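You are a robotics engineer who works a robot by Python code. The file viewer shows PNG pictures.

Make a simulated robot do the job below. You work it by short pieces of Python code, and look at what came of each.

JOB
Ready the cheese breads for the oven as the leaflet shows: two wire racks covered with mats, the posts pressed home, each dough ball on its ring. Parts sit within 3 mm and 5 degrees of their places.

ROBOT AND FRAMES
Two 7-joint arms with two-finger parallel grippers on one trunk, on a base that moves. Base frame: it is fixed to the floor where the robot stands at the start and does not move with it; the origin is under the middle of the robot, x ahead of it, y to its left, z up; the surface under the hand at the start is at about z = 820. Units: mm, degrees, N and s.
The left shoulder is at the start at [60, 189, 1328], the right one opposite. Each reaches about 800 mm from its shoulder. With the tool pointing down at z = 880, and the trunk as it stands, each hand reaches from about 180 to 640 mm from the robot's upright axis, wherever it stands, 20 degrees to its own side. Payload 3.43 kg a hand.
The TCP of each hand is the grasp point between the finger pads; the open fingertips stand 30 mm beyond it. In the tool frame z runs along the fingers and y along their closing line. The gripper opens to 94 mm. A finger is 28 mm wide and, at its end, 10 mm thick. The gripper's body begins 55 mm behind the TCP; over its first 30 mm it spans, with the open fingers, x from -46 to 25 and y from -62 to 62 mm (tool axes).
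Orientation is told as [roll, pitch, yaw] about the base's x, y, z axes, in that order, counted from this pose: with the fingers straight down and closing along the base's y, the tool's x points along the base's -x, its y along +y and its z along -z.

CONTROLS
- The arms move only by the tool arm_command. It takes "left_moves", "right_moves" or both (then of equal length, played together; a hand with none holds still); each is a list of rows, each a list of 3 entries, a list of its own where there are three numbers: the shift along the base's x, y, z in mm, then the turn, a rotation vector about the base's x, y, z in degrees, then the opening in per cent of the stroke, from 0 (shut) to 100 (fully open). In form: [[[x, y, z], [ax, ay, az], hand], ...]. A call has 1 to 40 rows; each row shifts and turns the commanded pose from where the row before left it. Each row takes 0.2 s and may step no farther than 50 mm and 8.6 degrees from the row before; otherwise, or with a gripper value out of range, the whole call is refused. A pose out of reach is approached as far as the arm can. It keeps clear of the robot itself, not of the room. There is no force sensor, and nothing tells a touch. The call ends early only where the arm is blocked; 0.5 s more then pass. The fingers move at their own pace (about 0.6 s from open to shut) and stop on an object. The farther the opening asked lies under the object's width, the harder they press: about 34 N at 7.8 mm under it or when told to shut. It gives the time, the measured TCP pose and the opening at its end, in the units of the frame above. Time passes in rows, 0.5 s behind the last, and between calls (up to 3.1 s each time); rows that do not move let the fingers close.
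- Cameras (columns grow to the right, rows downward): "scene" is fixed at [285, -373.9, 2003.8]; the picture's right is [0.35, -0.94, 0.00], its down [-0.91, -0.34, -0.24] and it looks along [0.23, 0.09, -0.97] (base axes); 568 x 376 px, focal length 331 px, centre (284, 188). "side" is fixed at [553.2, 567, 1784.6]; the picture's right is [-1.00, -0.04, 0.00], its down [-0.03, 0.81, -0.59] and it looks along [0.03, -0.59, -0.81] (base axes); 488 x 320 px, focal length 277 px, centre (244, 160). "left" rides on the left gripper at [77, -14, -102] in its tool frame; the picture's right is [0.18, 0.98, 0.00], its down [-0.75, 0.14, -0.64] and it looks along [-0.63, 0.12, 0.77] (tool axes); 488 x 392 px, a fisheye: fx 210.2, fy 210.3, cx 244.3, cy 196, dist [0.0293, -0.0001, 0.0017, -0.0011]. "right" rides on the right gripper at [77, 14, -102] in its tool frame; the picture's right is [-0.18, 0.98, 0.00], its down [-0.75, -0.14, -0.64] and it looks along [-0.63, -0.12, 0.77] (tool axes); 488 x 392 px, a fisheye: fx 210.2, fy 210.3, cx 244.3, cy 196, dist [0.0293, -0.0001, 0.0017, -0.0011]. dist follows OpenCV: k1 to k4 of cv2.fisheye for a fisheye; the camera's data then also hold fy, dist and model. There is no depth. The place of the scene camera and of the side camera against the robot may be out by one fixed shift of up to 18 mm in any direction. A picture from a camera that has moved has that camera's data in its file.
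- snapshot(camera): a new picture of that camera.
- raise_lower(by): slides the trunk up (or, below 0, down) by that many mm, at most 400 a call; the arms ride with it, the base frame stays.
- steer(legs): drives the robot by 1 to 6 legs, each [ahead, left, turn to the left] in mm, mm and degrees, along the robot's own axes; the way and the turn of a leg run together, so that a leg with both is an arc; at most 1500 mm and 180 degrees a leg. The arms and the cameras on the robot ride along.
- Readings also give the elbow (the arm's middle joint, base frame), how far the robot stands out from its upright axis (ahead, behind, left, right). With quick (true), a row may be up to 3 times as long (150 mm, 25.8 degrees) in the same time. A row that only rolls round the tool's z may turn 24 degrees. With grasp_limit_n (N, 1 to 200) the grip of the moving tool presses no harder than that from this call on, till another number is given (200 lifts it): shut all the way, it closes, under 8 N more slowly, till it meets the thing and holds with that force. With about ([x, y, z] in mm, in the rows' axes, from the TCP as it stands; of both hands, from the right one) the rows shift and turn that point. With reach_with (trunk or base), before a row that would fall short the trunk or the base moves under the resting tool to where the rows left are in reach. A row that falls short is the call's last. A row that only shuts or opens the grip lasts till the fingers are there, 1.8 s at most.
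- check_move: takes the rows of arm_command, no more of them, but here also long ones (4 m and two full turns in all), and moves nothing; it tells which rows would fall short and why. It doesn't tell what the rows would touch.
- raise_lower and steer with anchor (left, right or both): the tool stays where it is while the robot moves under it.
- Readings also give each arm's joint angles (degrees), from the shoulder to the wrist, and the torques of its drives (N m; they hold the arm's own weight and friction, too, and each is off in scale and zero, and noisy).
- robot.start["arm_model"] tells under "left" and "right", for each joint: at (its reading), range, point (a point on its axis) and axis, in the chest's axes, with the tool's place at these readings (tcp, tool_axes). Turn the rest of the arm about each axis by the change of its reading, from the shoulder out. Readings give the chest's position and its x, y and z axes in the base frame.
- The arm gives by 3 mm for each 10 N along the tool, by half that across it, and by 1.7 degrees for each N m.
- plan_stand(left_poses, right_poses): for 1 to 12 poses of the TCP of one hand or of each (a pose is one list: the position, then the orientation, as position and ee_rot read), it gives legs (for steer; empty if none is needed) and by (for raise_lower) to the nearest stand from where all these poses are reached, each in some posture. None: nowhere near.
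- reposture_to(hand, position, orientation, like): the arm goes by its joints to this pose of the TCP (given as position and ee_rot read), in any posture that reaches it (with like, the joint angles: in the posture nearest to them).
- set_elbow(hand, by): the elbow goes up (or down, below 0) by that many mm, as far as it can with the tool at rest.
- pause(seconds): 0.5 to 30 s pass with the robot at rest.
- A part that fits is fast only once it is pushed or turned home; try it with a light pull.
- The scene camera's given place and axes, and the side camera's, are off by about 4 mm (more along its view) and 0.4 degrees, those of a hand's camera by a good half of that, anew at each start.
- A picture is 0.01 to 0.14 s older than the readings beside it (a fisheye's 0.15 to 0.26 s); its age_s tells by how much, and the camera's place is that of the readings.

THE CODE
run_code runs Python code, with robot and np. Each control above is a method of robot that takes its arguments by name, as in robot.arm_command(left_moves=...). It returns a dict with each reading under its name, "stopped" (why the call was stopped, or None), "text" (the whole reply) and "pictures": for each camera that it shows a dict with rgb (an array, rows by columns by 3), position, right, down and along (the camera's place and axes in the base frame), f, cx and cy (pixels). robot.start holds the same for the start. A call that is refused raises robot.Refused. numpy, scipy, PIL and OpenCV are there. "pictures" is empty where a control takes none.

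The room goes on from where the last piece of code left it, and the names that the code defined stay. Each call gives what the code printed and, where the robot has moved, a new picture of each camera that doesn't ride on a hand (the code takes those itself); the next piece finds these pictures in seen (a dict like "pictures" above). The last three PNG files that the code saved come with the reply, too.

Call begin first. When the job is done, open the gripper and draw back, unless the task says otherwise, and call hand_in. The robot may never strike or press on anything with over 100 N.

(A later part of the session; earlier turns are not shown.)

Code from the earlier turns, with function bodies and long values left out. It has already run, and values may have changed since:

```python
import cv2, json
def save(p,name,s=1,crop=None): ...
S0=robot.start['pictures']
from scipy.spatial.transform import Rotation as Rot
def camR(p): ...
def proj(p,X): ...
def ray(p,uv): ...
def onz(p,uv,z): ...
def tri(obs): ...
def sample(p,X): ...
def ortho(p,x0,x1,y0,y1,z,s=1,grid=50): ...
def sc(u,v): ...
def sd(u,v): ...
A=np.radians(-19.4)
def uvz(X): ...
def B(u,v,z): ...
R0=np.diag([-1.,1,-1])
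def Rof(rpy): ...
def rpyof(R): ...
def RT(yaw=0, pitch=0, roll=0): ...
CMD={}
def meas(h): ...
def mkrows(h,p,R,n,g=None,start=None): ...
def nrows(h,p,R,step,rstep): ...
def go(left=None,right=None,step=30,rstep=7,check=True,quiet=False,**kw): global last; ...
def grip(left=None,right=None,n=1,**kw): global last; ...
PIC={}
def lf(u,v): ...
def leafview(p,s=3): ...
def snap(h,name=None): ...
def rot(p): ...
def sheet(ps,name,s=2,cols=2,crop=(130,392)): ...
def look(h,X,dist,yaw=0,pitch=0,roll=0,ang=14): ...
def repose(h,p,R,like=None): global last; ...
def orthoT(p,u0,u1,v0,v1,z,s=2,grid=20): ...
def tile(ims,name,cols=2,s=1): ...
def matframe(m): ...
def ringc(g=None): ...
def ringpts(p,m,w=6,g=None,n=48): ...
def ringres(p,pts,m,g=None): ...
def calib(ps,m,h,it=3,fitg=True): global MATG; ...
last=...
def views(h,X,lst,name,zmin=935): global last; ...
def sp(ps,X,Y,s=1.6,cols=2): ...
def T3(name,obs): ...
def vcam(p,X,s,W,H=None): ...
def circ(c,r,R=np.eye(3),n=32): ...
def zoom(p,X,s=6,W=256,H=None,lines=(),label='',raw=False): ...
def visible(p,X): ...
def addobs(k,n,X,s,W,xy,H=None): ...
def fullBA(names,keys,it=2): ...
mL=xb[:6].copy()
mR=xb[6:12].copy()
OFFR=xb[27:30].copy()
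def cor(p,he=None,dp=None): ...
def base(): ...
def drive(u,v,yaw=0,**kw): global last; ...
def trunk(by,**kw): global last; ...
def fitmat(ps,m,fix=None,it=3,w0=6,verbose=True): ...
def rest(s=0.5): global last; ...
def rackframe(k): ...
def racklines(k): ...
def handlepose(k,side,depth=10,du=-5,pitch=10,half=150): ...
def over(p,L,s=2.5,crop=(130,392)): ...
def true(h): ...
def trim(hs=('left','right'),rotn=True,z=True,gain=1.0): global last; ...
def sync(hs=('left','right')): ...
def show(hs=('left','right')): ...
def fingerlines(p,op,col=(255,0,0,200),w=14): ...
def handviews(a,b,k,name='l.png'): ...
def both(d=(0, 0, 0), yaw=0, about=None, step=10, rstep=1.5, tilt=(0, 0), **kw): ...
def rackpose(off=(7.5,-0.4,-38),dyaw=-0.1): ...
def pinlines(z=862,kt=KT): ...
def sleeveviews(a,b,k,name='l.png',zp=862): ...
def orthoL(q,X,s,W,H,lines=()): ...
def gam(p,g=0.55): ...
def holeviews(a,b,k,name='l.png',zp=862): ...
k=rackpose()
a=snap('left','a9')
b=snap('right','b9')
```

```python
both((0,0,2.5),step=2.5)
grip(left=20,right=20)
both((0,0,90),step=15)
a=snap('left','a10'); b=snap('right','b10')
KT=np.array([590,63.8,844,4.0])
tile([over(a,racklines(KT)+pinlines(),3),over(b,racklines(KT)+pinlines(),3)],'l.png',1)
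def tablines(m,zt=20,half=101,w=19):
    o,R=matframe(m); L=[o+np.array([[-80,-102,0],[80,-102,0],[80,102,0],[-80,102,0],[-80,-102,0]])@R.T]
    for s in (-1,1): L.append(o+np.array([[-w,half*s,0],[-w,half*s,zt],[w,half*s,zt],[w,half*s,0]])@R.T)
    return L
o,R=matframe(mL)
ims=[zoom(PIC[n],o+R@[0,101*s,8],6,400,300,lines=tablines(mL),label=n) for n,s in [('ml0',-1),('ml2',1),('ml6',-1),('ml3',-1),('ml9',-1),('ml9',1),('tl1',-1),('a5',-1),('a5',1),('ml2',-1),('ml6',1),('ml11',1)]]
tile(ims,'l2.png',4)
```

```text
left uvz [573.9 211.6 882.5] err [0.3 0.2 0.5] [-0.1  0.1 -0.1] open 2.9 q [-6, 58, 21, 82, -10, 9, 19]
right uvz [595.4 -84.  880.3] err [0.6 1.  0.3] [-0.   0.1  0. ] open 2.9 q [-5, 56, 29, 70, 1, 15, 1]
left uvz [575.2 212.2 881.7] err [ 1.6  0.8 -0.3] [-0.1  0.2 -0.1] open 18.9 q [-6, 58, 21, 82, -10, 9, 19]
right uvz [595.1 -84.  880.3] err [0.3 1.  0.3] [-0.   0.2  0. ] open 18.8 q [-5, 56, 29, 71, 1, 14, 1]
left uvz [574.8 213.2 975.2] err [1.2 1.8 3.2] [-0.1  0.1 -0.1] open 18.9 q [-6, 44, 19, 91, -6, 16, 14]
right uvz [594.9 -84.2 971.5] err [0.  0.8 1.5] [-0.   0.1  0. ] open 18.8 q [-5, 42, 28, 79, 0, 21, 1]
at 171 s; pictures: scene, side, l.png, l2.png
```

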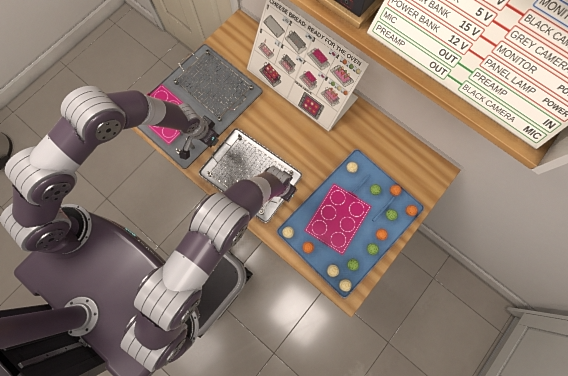

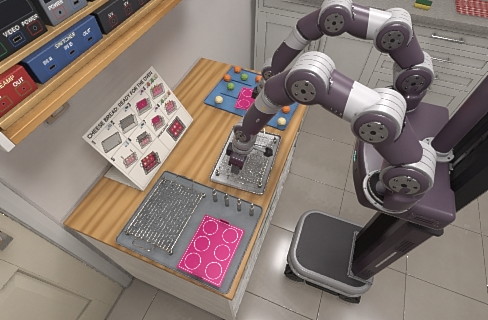

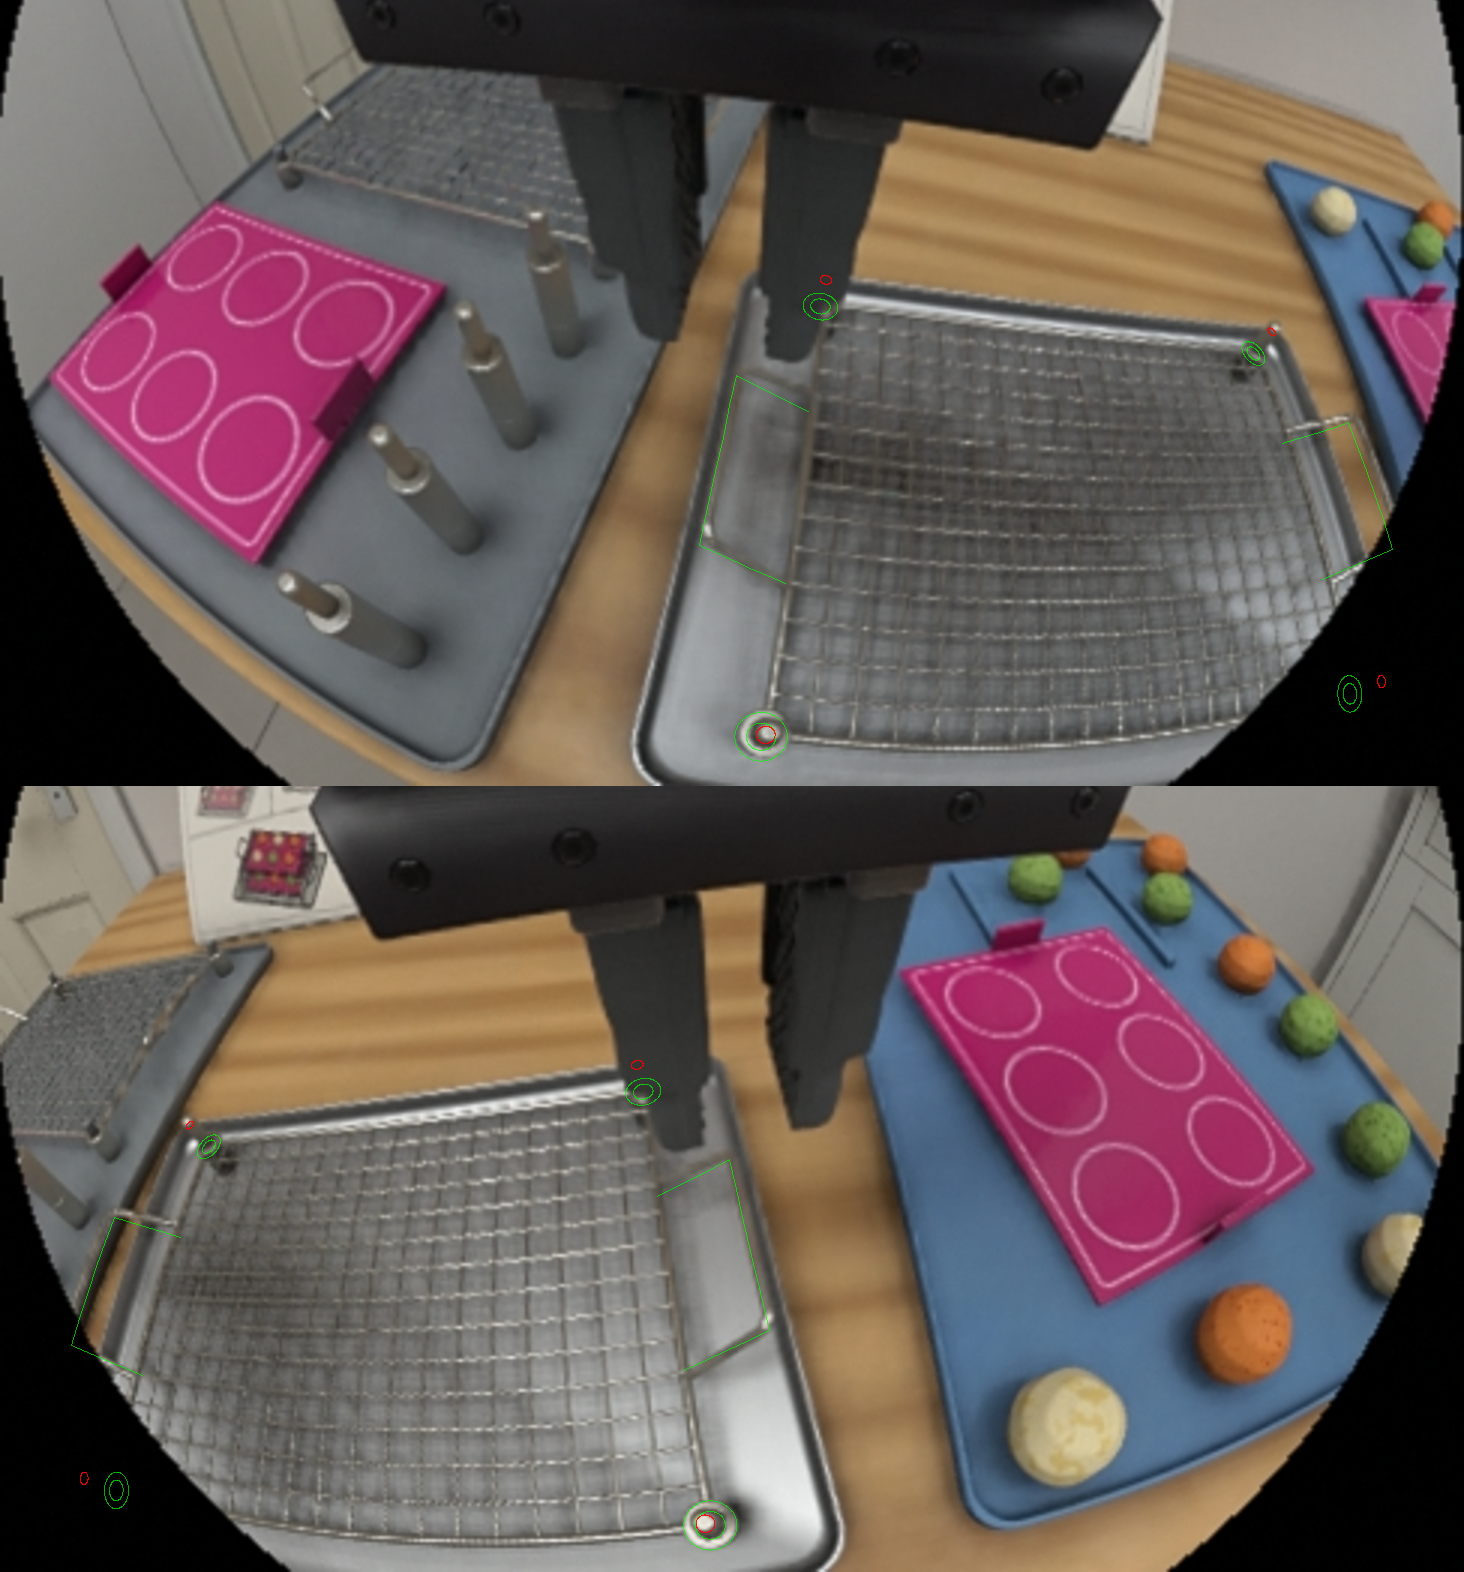

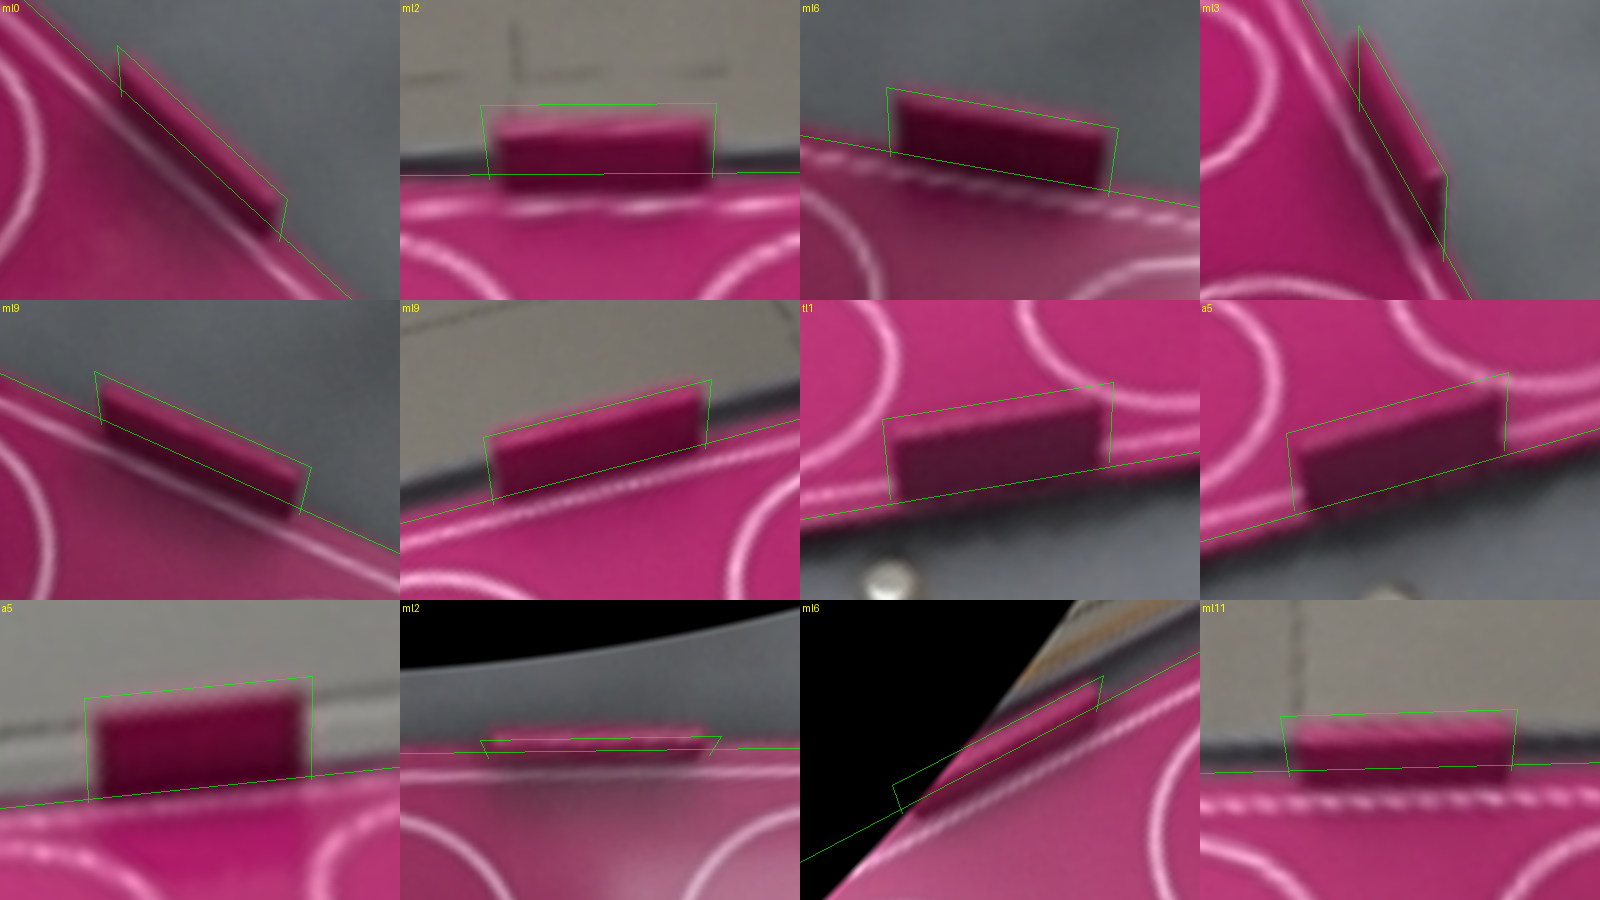

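```python
PIC['leaf2']['hand']='left'; PIC['leaf1']['hand']='left'
im=leafview(PIC['leaf2'],10); H_=im.shape[0]
save(im[2150:2950,2400:3500],'l.png',1.3)
def ballmask(p):
    hsv=cv2.cvtColor(p['rgb'],cv2.COLOR_RGB2HSV).astype(int); return hsv
b0=[('C',(415,-341)),('O',(388,-425)),('C',(345,-532)),('C',(312,-587)),('G',(388,-591)),('G',(464,-640)),('O',(525,-655)),('G',(606,-668)),('O',(647,-730)),('O',(700,-656)),('G',(675,-586)),('C',(728,-480))]
BALL=[]
for c,(x,y) in b0:
    X=onz(S0['scene'],proj(S0['scene'],np.array([x,y,820.])),851)+B(11,7,-7); BALL.append([c,X])
    print(c,uvz(X).round())
def spherelines(p,X,r=19):
    d=X-cor(p)['position']; L=np.linalg.norm(d); d/=L
    e1=np.cross(d,[1,0.1,0]); e1/=np.linalg.norm(e1); e2=np.cross(d,e1)
    return circ(X-d*r*r/L,r*np.sqrt(1-r*r/L/L),np.stack([e1,e2,d],1))
tile([over(PIC[n],[spherelines(PIC[n],X) for c,X in BALL],1.6) for n in ('mr0','mr3','mr6','mr7','b5','b10')],'l2.png',2)
```

```text
C [ 513. -179.  844.]
O [ 515. -265.  844.]
C [ 510. -377.  844.]
C [ 498. -438.  844.]
G [ 569. -417.  844.]
G [ 655. -438.  844.]
O [ 715. -432.  844.]
G [ 794. -417.  844.]
O [ 852. -461.  844.]
O [ 876. -376.  844.]
G [ 831. -320.  844.]
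C [ 845. -205.  844.]
at 171 s; pictures: l.png, l2.png
```

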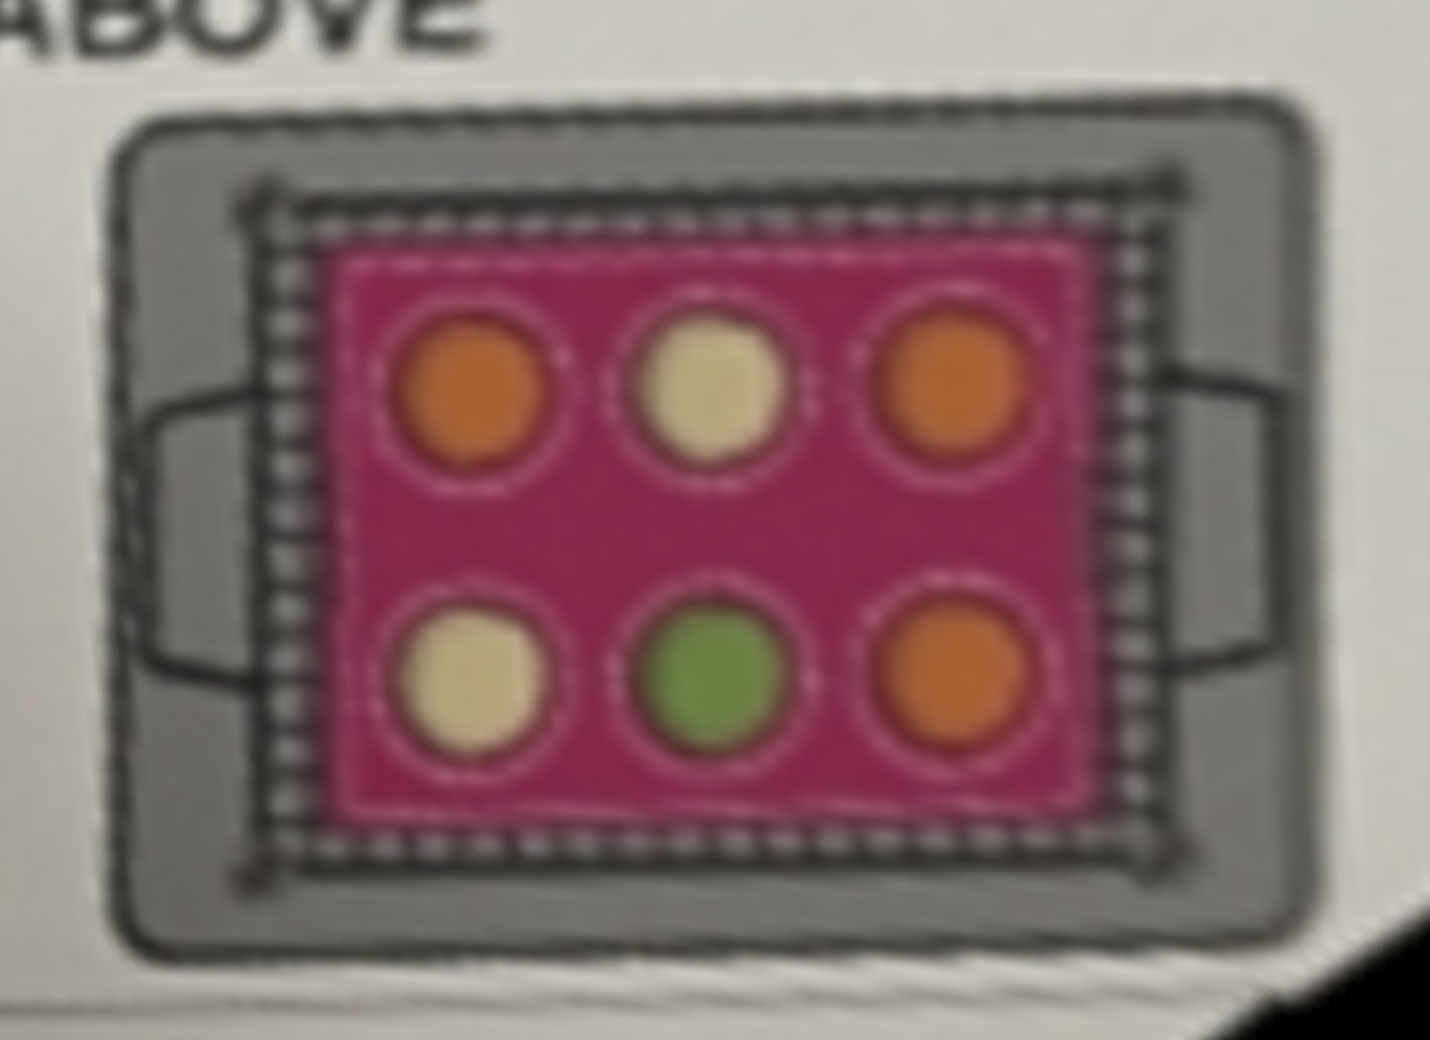

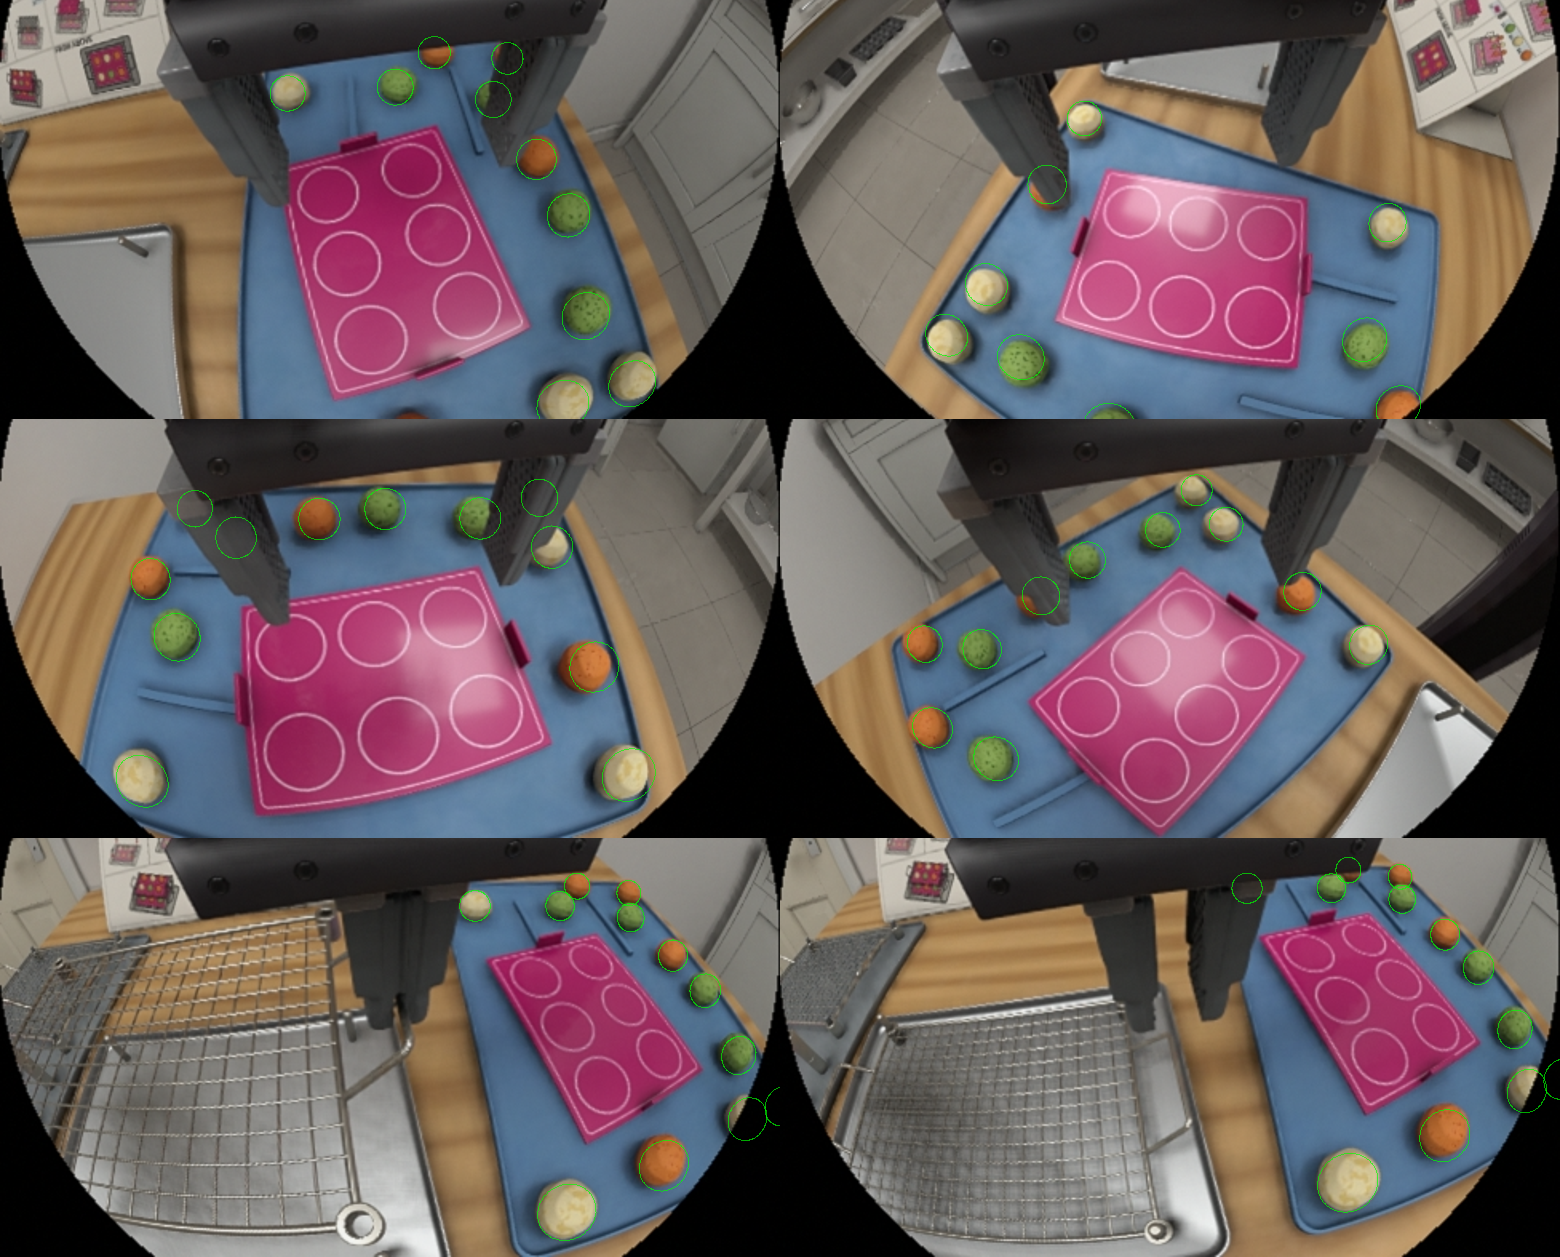

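```python
m1=np.array([mR[0],mR[1],mR[2],mR[3]-180,-mR[4],-mR[5]])
def tabpose(m,side,gap=2.5,half=100.5):
    o,R=matframe(m); return o+R@[0,half*side,30+gap],R@R0
t=tabpose(m1,-1); print(uvz(t[0]),rpyof(t[1]))
go(left=(B(520,330,1030),RT(0,0)),right=(B(580,-200,1000),RT(-30,0)))
grip(right=17)
go(right=(t[0]+[0,0,70],t[1])); trim(['right'])
b=snap('right','m1a'); m1b=fitmat([b],m1)
go(right=(t[0]+[0,0,24],t[1]),step=12); trim(['right'])
b=snap('right','m1b'); m1b=fitmat([b],m1)
def tablines(m,zt=18,half=100.5,w=18):
    o,R=matframe(m); L=[o+np.array([[-79,-102,0],[79,-102,0],[79,102,0],[-79,102,0],[-79,-102,0]])@R.T]
    for s in (-1,1): L.append(o+np.array([[-w,half*s,0],[-w,half*s,zt],[w,half*s,zt],[w,half*s,0]])@R.T)
    return L
save(over(b,tablines(m1b)+fingerlines(b,last['right_opening']),3),'l.png')
```

```text
[ 567.40247964 -297.89865387  859.34574681] [   2.55207589    0.03693309 -102.11129729]
left uvz [ 522.1  330.1 1031.5] err [2.1 0.1 1.5] [-0.1  0.  -0.1] open 18.9 q [12, 35, 16, 97, 0, 31, -12]
right uvz [ 579.4 -200.4 1000.9] err [-0.6 -0.4  0.9] [-0.   0.1  0.1] open 18.8 q [9, 42, 23, 77, 0, 38, 21]
right uvz [ 580.1 -199.  1001. ] err [0.1 1.  1. ] [-0.   0.1  0.1] open 16.2 q [9, 42, 23, 77, 0, 38, 22]
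right uvz [ 567.3 -299.7  927.6] err [-0.1 -1.8 -1.7] [0.  0.2 0. ] open 16.2 q [22, 53, 24, 70, 2, 30, 59]
right uvz [ 566.3 -297.   931.8] err [-1.1  0.9  2.5] [-0.1  0.1  0.1] open 16.2 q [22, 53, 24, 70, 2, 30, 59]
mat [ 669.27 -284.02  833.32  -82.65    2.68    0.15] n [271] rms 0.09
right uvz [ 567.2 -297.3  887.7] err [-0.2  0.6  4.4] [-0.  -0.3  0.1] open 16.2 q [22, 60, 25, 66, 3, 27, 59]
right uvz [ 568.9 -297.7  883.5] err [1.5 0.2 0.2] [ 0.  -0.4  0.1] open 16.2 q [22, 60, 25, 65, 3, 27, 59]
mat [ 667.36 -285.96  830.89  -82.71    2.73    0.05] n [268] rms 0.08
at 178 s; pictures: scene, side, l.png
```

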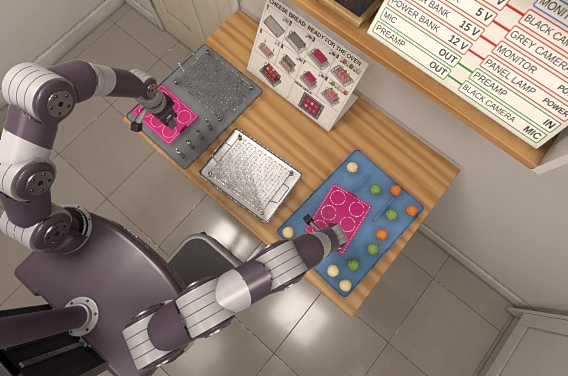

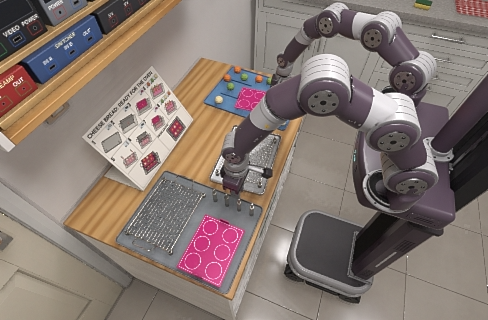

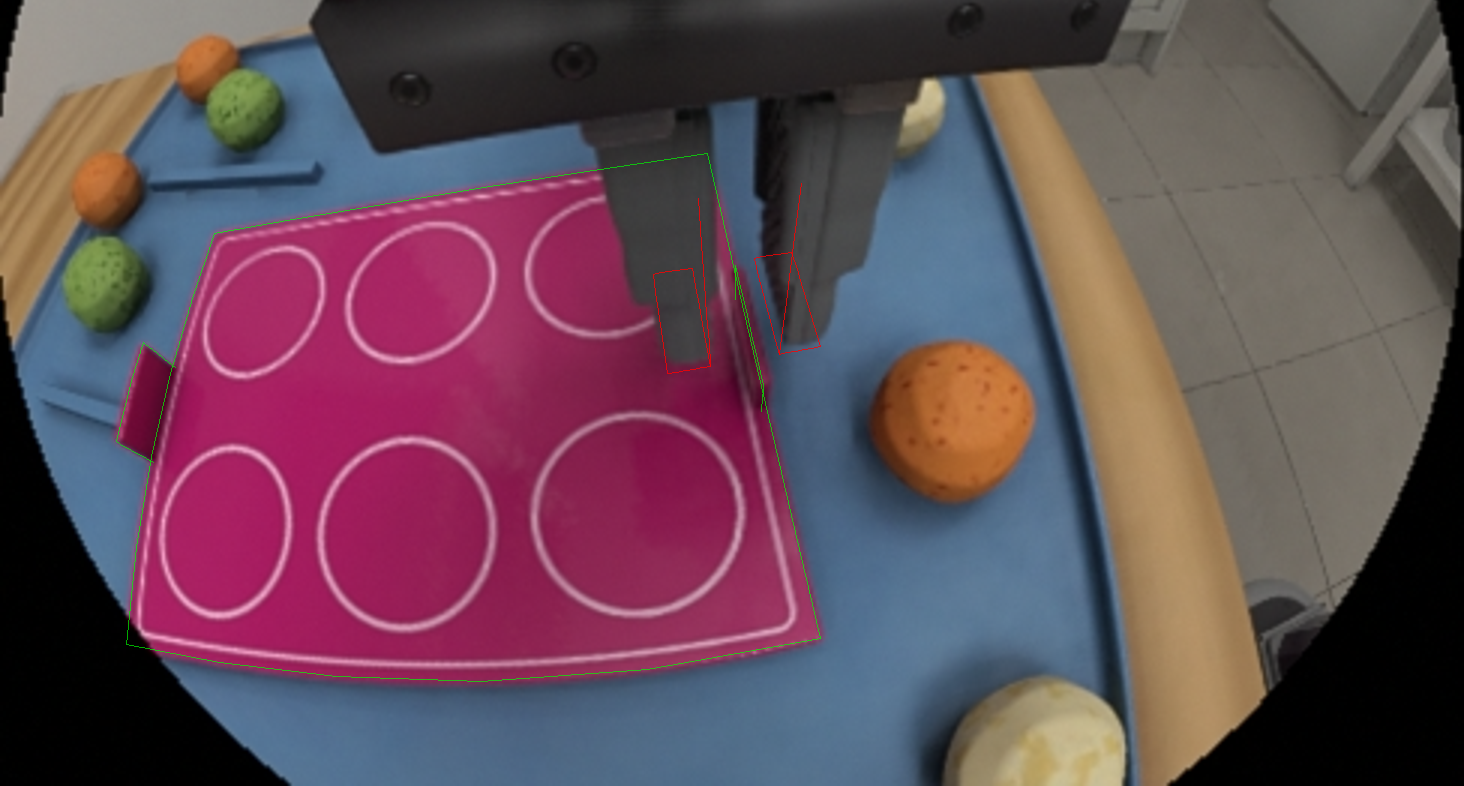

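```python
def ptcp(p): return p['tcp']+(OFFR if p['hand']=='right' else 0)
def inhand(p,m):
    o,R=matframe(m); return p['Rt'].T@(o-ptcp(p)),p['Rt'].T@R
def matfromhand(h,ih):
    t,Rt=true(h); return m_of(t+Rt@ih[0],Rt@ih[1])
def m_of(o,R):
    e=Rot.from_matrix(R).as_euler('xyz',degrees=True); return np.r_[uvz(o),e[2]-np.degrees(A),e[0],e[1]]
def rel(h,d,w=(0,0,0),**kw):
    return go(**{h:(CMD[h][0]+d,Rot.from_rotvec(np.radians(w)).as_matrix()@CMD[h][1])},**kw)
def showih(ih): print('in hand',ih[0].round(1),Rot.from_matrix(R0@ih[1]).as_rotvec(degrees=True).round(2))
t2=tabpose(m1b,-1); rel('right',t2[0]-ptcp(b),step=6); rest()
b=snap('right','m1c'); m1c=fitmat([b],m1); showih(inhand(b,m1c))
grip(right=0,grasp_limit_n=200); rest()
b=snap('right','m1d'); m1c=fitmat([b],m1); ih=inhand(b,m1c); showih(ih)
rel('right',[0,0,15],step=4); rest()
b=snap('right','m1e'); m1c=fitmat([b],matfromhand('right',ih)); ih=inhand(b,m1c); showih(ih)
save(over(b,tablines(m1c),3),'l.png')
```

```text
right uvz [ 565.7 -299.   856.4] err [ 1.   0.1 -2. ] [ 0.1 -0.1  0.1] open 16.2 q [22, 65, 24, 62, 3, 26, 58]
mat [ 668.18 -285.38  831.35  -82.7     2.64   -0.04] n [261] rms 0.08
in hand [  0.2 102.   29.9] [-0.06 -0.14 -0.09]
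right uvz [ 566.  -298.6  856.4] err [ 1.3  0.5 -2. ] [-0.  -0.1  0.1] open 3.1 q [22, 65, 24, 62, 3, 26, 59]
mat [ 668.21 -284.74  831.43  -82.71    2.55    0.03] n [270] rms 0.08
in hand [  0.5 101.9  29.6] [-0.05  0.02 -0.11]
right uvz [ 563.8 -298.6  871.5] err [-1.   0.5 -1.9] [-0.1  0.1  0.1] open 3.1 q [22, 62, 25, 64, 3, 27, 59]
mat [ 666.5  -286.12  845.85  -82.6     2.48    0.  ] n [270] rms 0.08
in hand [ -1.  102.3  29.9] [ 0.08  0.   -0.  ]
at 182 s; pictures: scene, side, l.png
```

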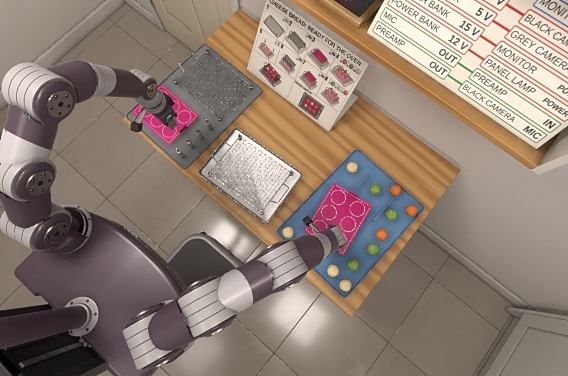

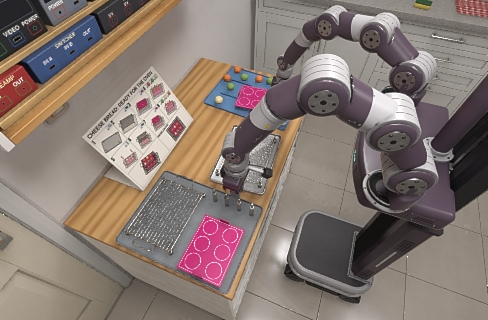

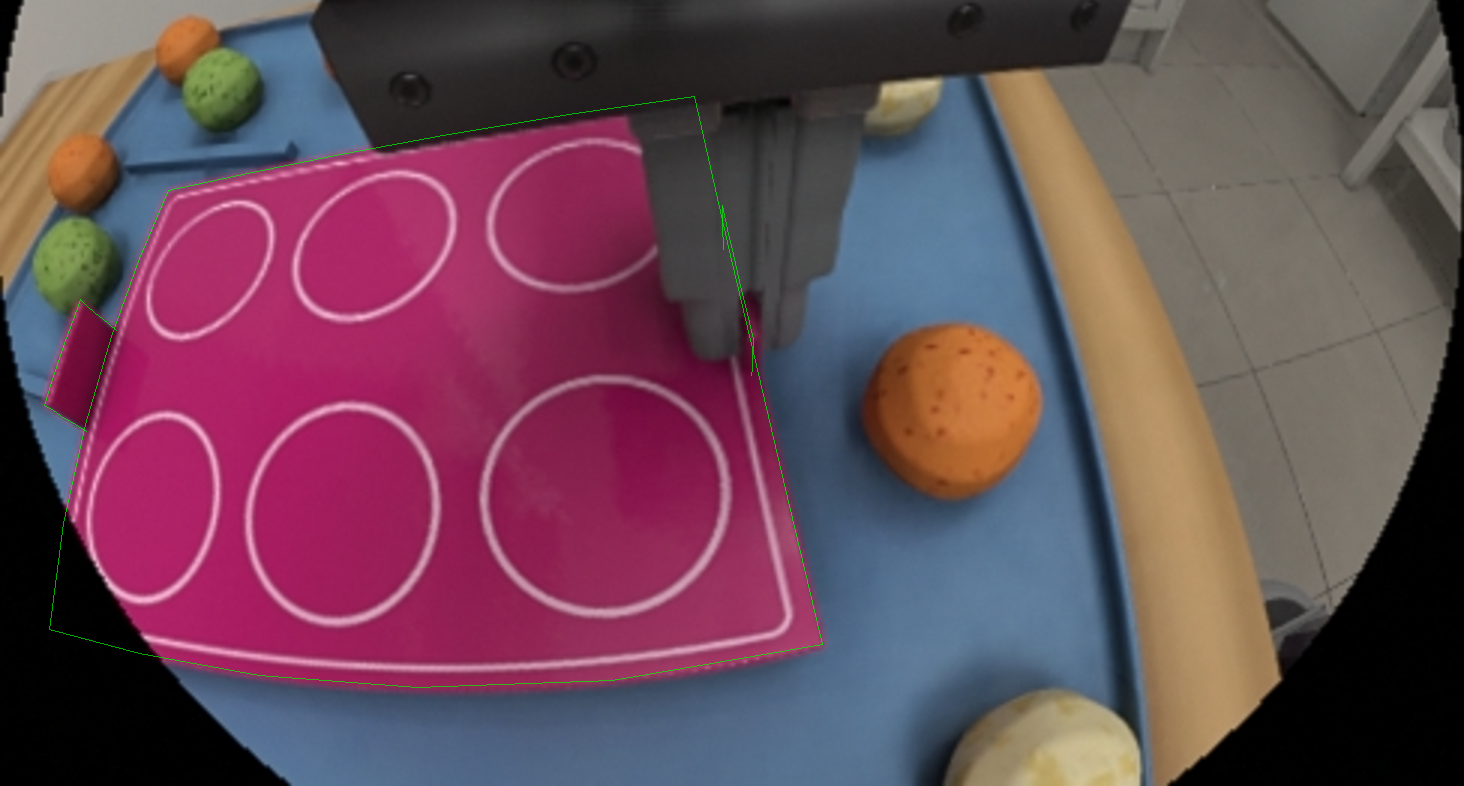

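```python
MOUNT={}
for h in ('left','right'):
    ps_=[p for p in PIC.values() if p.get('hand')==h and 'tcp' in p]
    c=np.array([p['Rt'].T@(p['position']-p['tcp']) for p in ps_]); Rm=Rot.from_matrix([camR(p)@p['Rt'] for p in ps_])
    MOUNT[h]=(np.median(c,0),Rm.mean().as_matrix()); print(h,np.median(c,0).round(2),c.std(0).round(2),np.median(np.abs(c-np.median(c,0)),0).round(2))
def snap(h,name=None):
    p=robot.snapshot(camera=h)['pictures'][h]; p['hand']=h
    p['Rt']=camR(p).T@MOUNT[h][1]; p['tcp']=p['position']-p['Rt']@MOUNT[h][0]
    if name: PIC[name]=p
    return p
b=snap('right','m1f'); m1c=fitmat([b],m1c); ih=inhand(b,m1c); showih(ih)
def handfor(m,ih):
    o,R=matframe(m); Rt=R@ih[1].T; return o-Rt@ih[0],Rt
rel('right',[0,0,70],step=12)
MT=np.array([590,63.8,846.5,4.0,0,0])
t=handfor(MT+[0,0,70,0,0,0],ih); go(right=t,step=20,rstep=5)
t=handfor(MT+[0,0,25,0,0,0],ih); go(right=t,step=10); trim(['right']); rest()
b=snap('right','m1g'); m1c=fitmat([b],matfromhand('right',ih)); ih=inhand(b,m1c); showih(ih)
save(over(b,tablines(m1c)+racklines(KT)+pinlines(),3),'l.png')
```

```text
left [  77.36  -14.46 -102.53] [0.83 0.93 0.83] [0.57 0.66 0.63]
right [  76.1    13.7  -101.65] [1.1  1.11 0.7 ] [0.48 0.82 0.36]
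mat [ 666.5  -286.12  845.85  -82.6     2.48    0.  ] n [270] rms 0.08
in hand [  0.7 100.   29.7] [-0.   -0.02  0.03]
right uvz [ 563.4 -298.4  941.7] err [-1.3  0.7 -1.7] [0.1 0.1 0.1] open 3.1 q [22, 51, 25, 72, 2, 31, 59]
right uvz [596.4 -35.4 946.4] err [-1.2  0.5  0.2] [ 0.3 -0.1 -0.5] open 3.1 q [-11, 53, 23, 68, 0, 36, 8]
right uvz [597.4 -34.  900.3] err [-0.2  2.  -0.9] [ 0.  -0.1  0. ] open 3.1 q [-11, 61, 23, 63, 0, 34, 8]
right uvz [597.3 -36.3 901.7] err [-0.4 -0.3  0.5] [ 0.  -0.1  0. ] open 3.1 q [-11, 60, 23, 63, 0, 34, 7]
mat [589.81  63.1  871.1    4.    -0.21  -0.12] n [270] rms 0.08
in hand [  0.7 100.   29.9] [-0.08 -0.02  0.03]
at 191 s; pictures: scene, side, l.png
```

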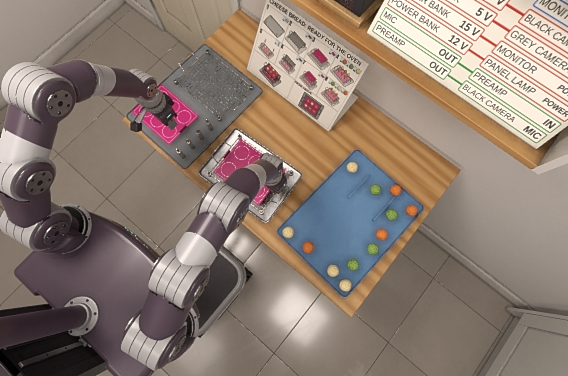

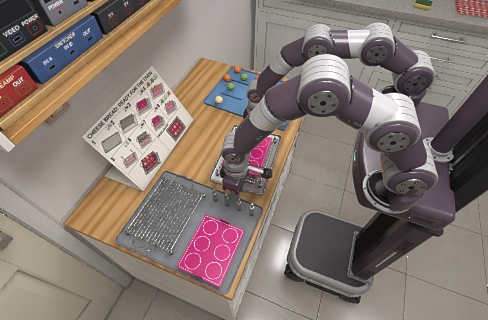

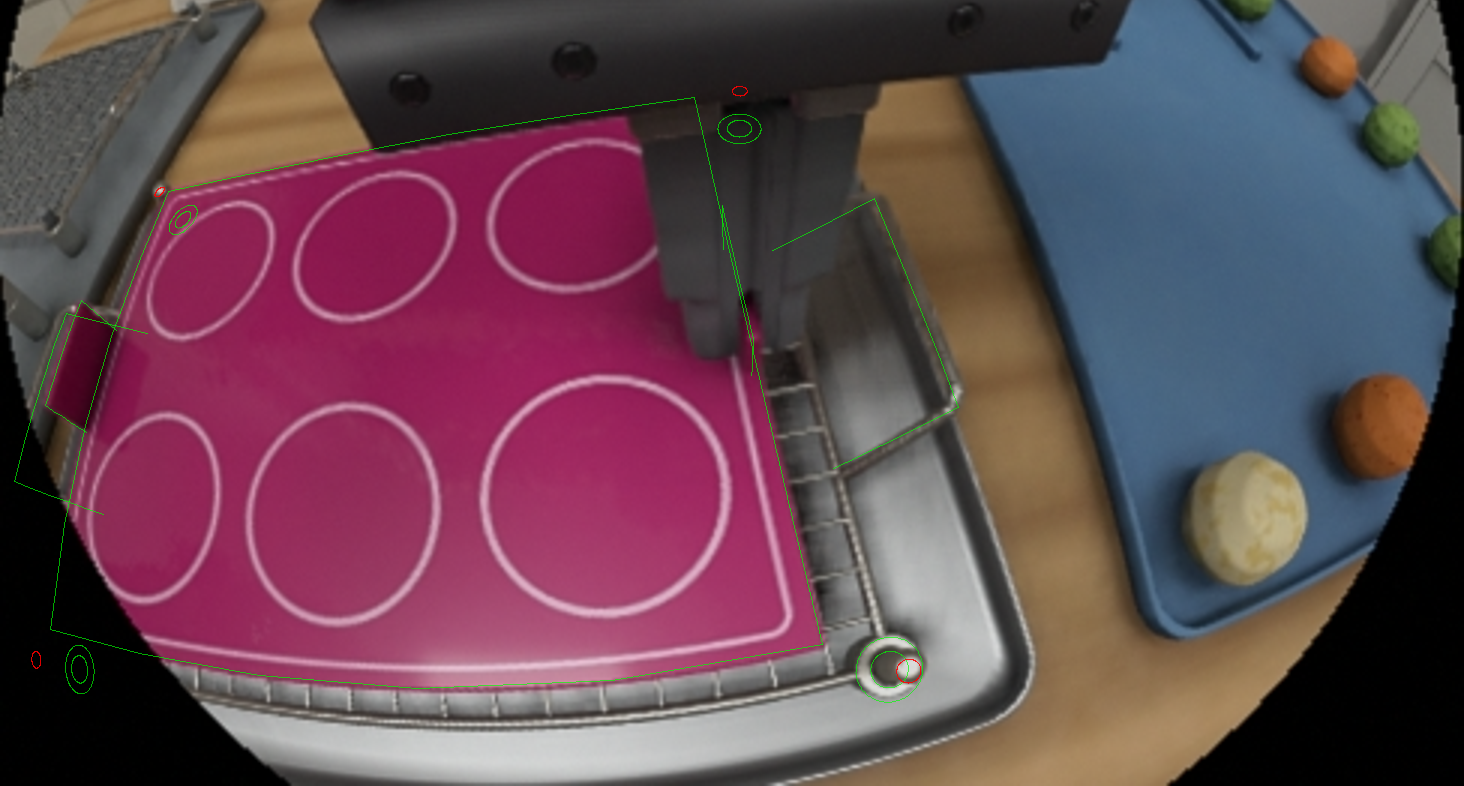

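```python
def tq(h): return np.array(last[h+'_joint torques'])
rel('right',B(0,0.4,-19),step=5); rest(); print(tq('right'))
for i in range(6):
    b=snap('right','m1h'); m1c=fitmat([b],matfromhand('right',ih)); showih(inhand(b,m1c))
    if m1c[2]<845.5: break
    if i<4: rel('right',B(0,0,-1.5),step=1.5); print(tq('right'))
    else: break
save(over(b,tablines(m1c)+racklines(KT)+pinlines(),3),'l.png')
```

```text
right uvz [597.9 -35.6 881.4] err [ 0.3 -0.1 -0.8] [-0. -0.  0.] open 3.1 q [-11, 64, 22, 60, 0, 33, 8]
[  0.4  -16.58  -9.15  -4.42   0.21   0.15   0.06]
mat [590.16  63.93 852.73   4.05  -0.03  -0.09] n [270] rms 0.08
in hand [  0.7 100.   29.9] [-0.08 -0.02  0.03]
right uvz [597.7 -33.8 880.8] err [0.  1.7 0.1] [-0. -0.  0.] open 3.1 q [-11, 64, 22, 60, 0, 33, 8]
[  0.66 -16.8   -9.42  -4.33   0.22   0.08  -0.02]
mat [589.37  65.12 849.67   3.99  -0.17  -0.13] n [270] rms 0.08
in hand [  0.7 100.   29.9] [-0.08 -0.02  0.03]
right uvz [597.9 -35.3 879.3] err [0.3 0.2 0.1] [-0. -0.  0.] open 3.1 q [-11, 64, 22, 60, 0, 33, 8]
[  0.73 -17.19  -9.11  -4.37   0.18   0.02   0.04]
mat [590.66  64.   849.54   3.96  -0.15  -0.08] n [270] rms 0.08
in hand [  0.7 100.   29.9] [-0.08 -0.02  0.03]
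right uvz [598.6 -35.2 877.5] err [ 1.   0.4 -0.2] [-0. -0.  0.] open 3.1 q [-11, 65, 22, 60, 0, 33, 7]
[  0.83 -16.69  -9.2   -4.36   0.08   0.02   0.09]
mat [591.46  63.87 847.67   3.98  -0.09  -0.04] n [270] rms 0.08
in hand [  0.7 100.   29.9] [-0.08 -0.02  0.03]
right uvz [598.2 -35.9 876.9] err [ 0.6 -0.4  0.7] [0.2 0.2 0. ] open 3.1 q [-11, 65, 22, 60, 0, 33, 7]
[  0.86 -15.59  -8.57  -3.82  -0.02   0.32  -0.01]
mat [590.5   62.94 846.4    3.89   0.11   0.04] n [269] rms 0.08
in hand [  0.7 100.   29.7] [ 0.02 -0.02  0.03]
at 195 s; pictures: scene, side, l.png
```

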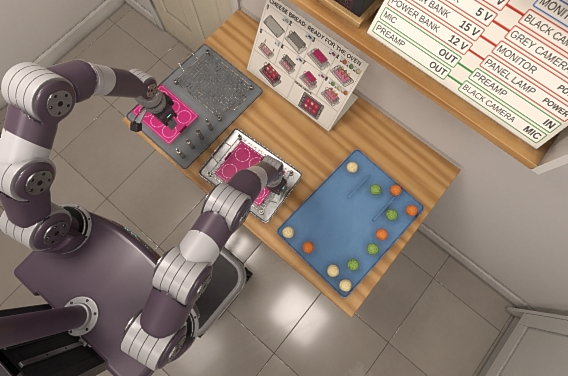

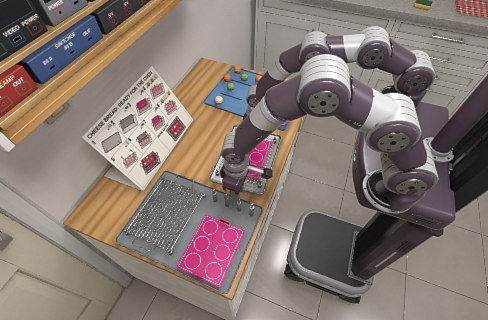

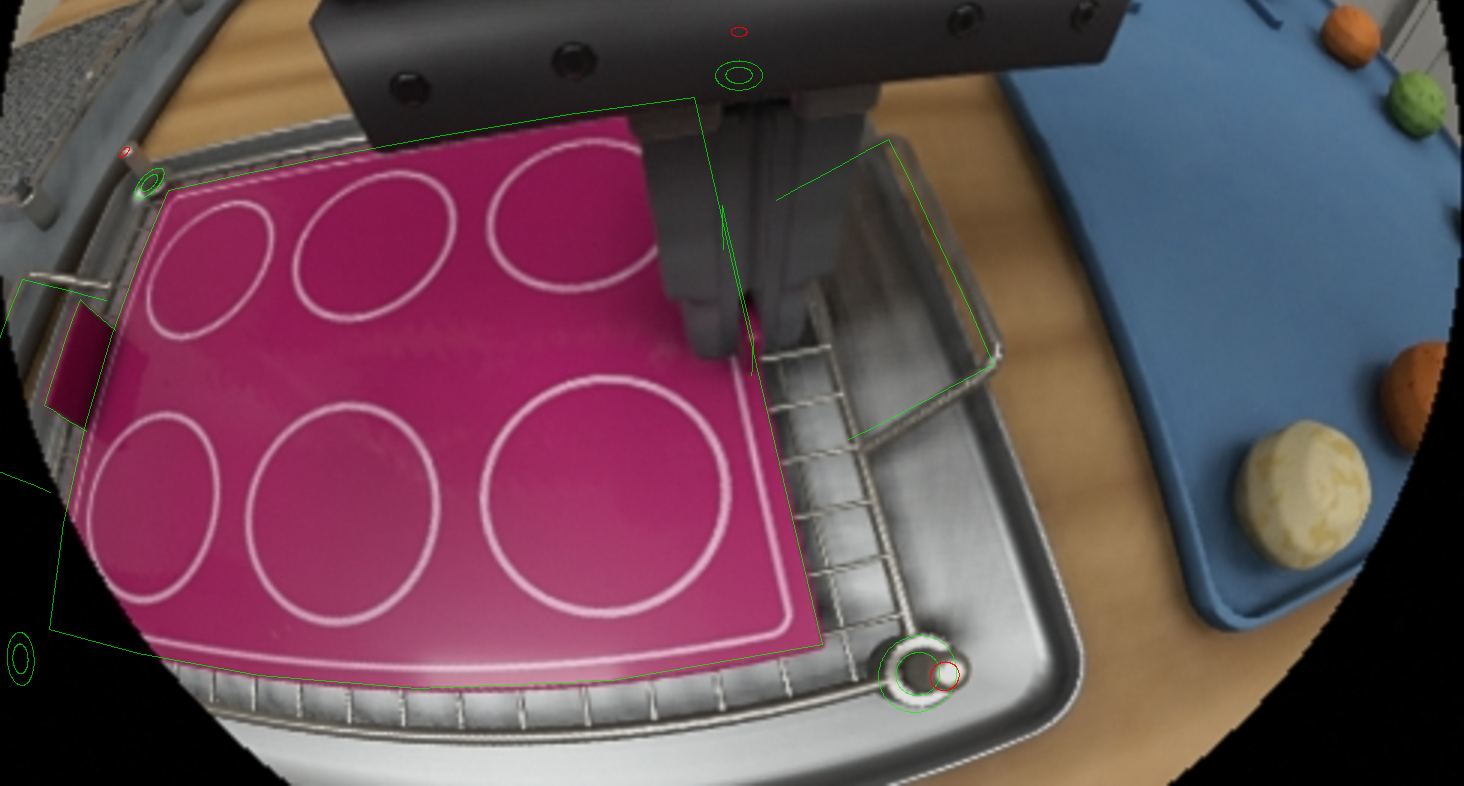

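```python
grip(right=14); rel('right',[0,0,30],step=8)
grip(right=100)
pm=views('right',B(590,64,846),[(250,4,0,0),(260,-40,0,0),(260,50,0,0)],'mat1_',zmin=950)
M1=fitmat(pm,MT)
tile([over(p,tablines(M1)+racklines(KT)+pinlines(),1.6) for p in pm],'l.png',2)
```

```text
right uvz [597.8 -35.6 876.7] err [ 0.1 -0.   0.5] [ 0.1  0.2 -0.1] open 13.1 q [-11, 65, 22, 60, 0, 33, 7]
right uvz [597.2 -36.7 906.2] err [-0.4 -1.2 -0. ] [0.1 0.2 0. ] open 13.2 q [-11, 60, 23, 63, 0, 34, 7]
right uvz [598.4 -36.4 906.1] err [ 0.8 -0.9 -0.1] [-0.   0.4 -0.2] open 94.1 q [-11, 60, 22, 63, 0, 35, 7]
right uvz [606.4  66.9 987.3] err [0.  0.8 0.7] [-0.   0.4 -0.3] open 94.1 q [-22, 57, 16, 59, 0, 48, 18]
right uvz [602.8  55.8 997.4] err [ 1.  -0.4  1.1] [ 0.   0.4 -0.5] open 94.1 q [-21, 54, 17, 62, 0, 47, 62]
right uvz [598.   75.3 996.3] err [ 0.2 -0.5  0. ] [-0.2  0.3  0.1] open 94.1 q [-23, 55, 17, 60, 0, 48, -26]
mat [590.55  64.37 846.71   3.85   0.12   0.18] n [284, 288, 288] rms 0.32
at 206 s; pictures: scene, side, l.png
```

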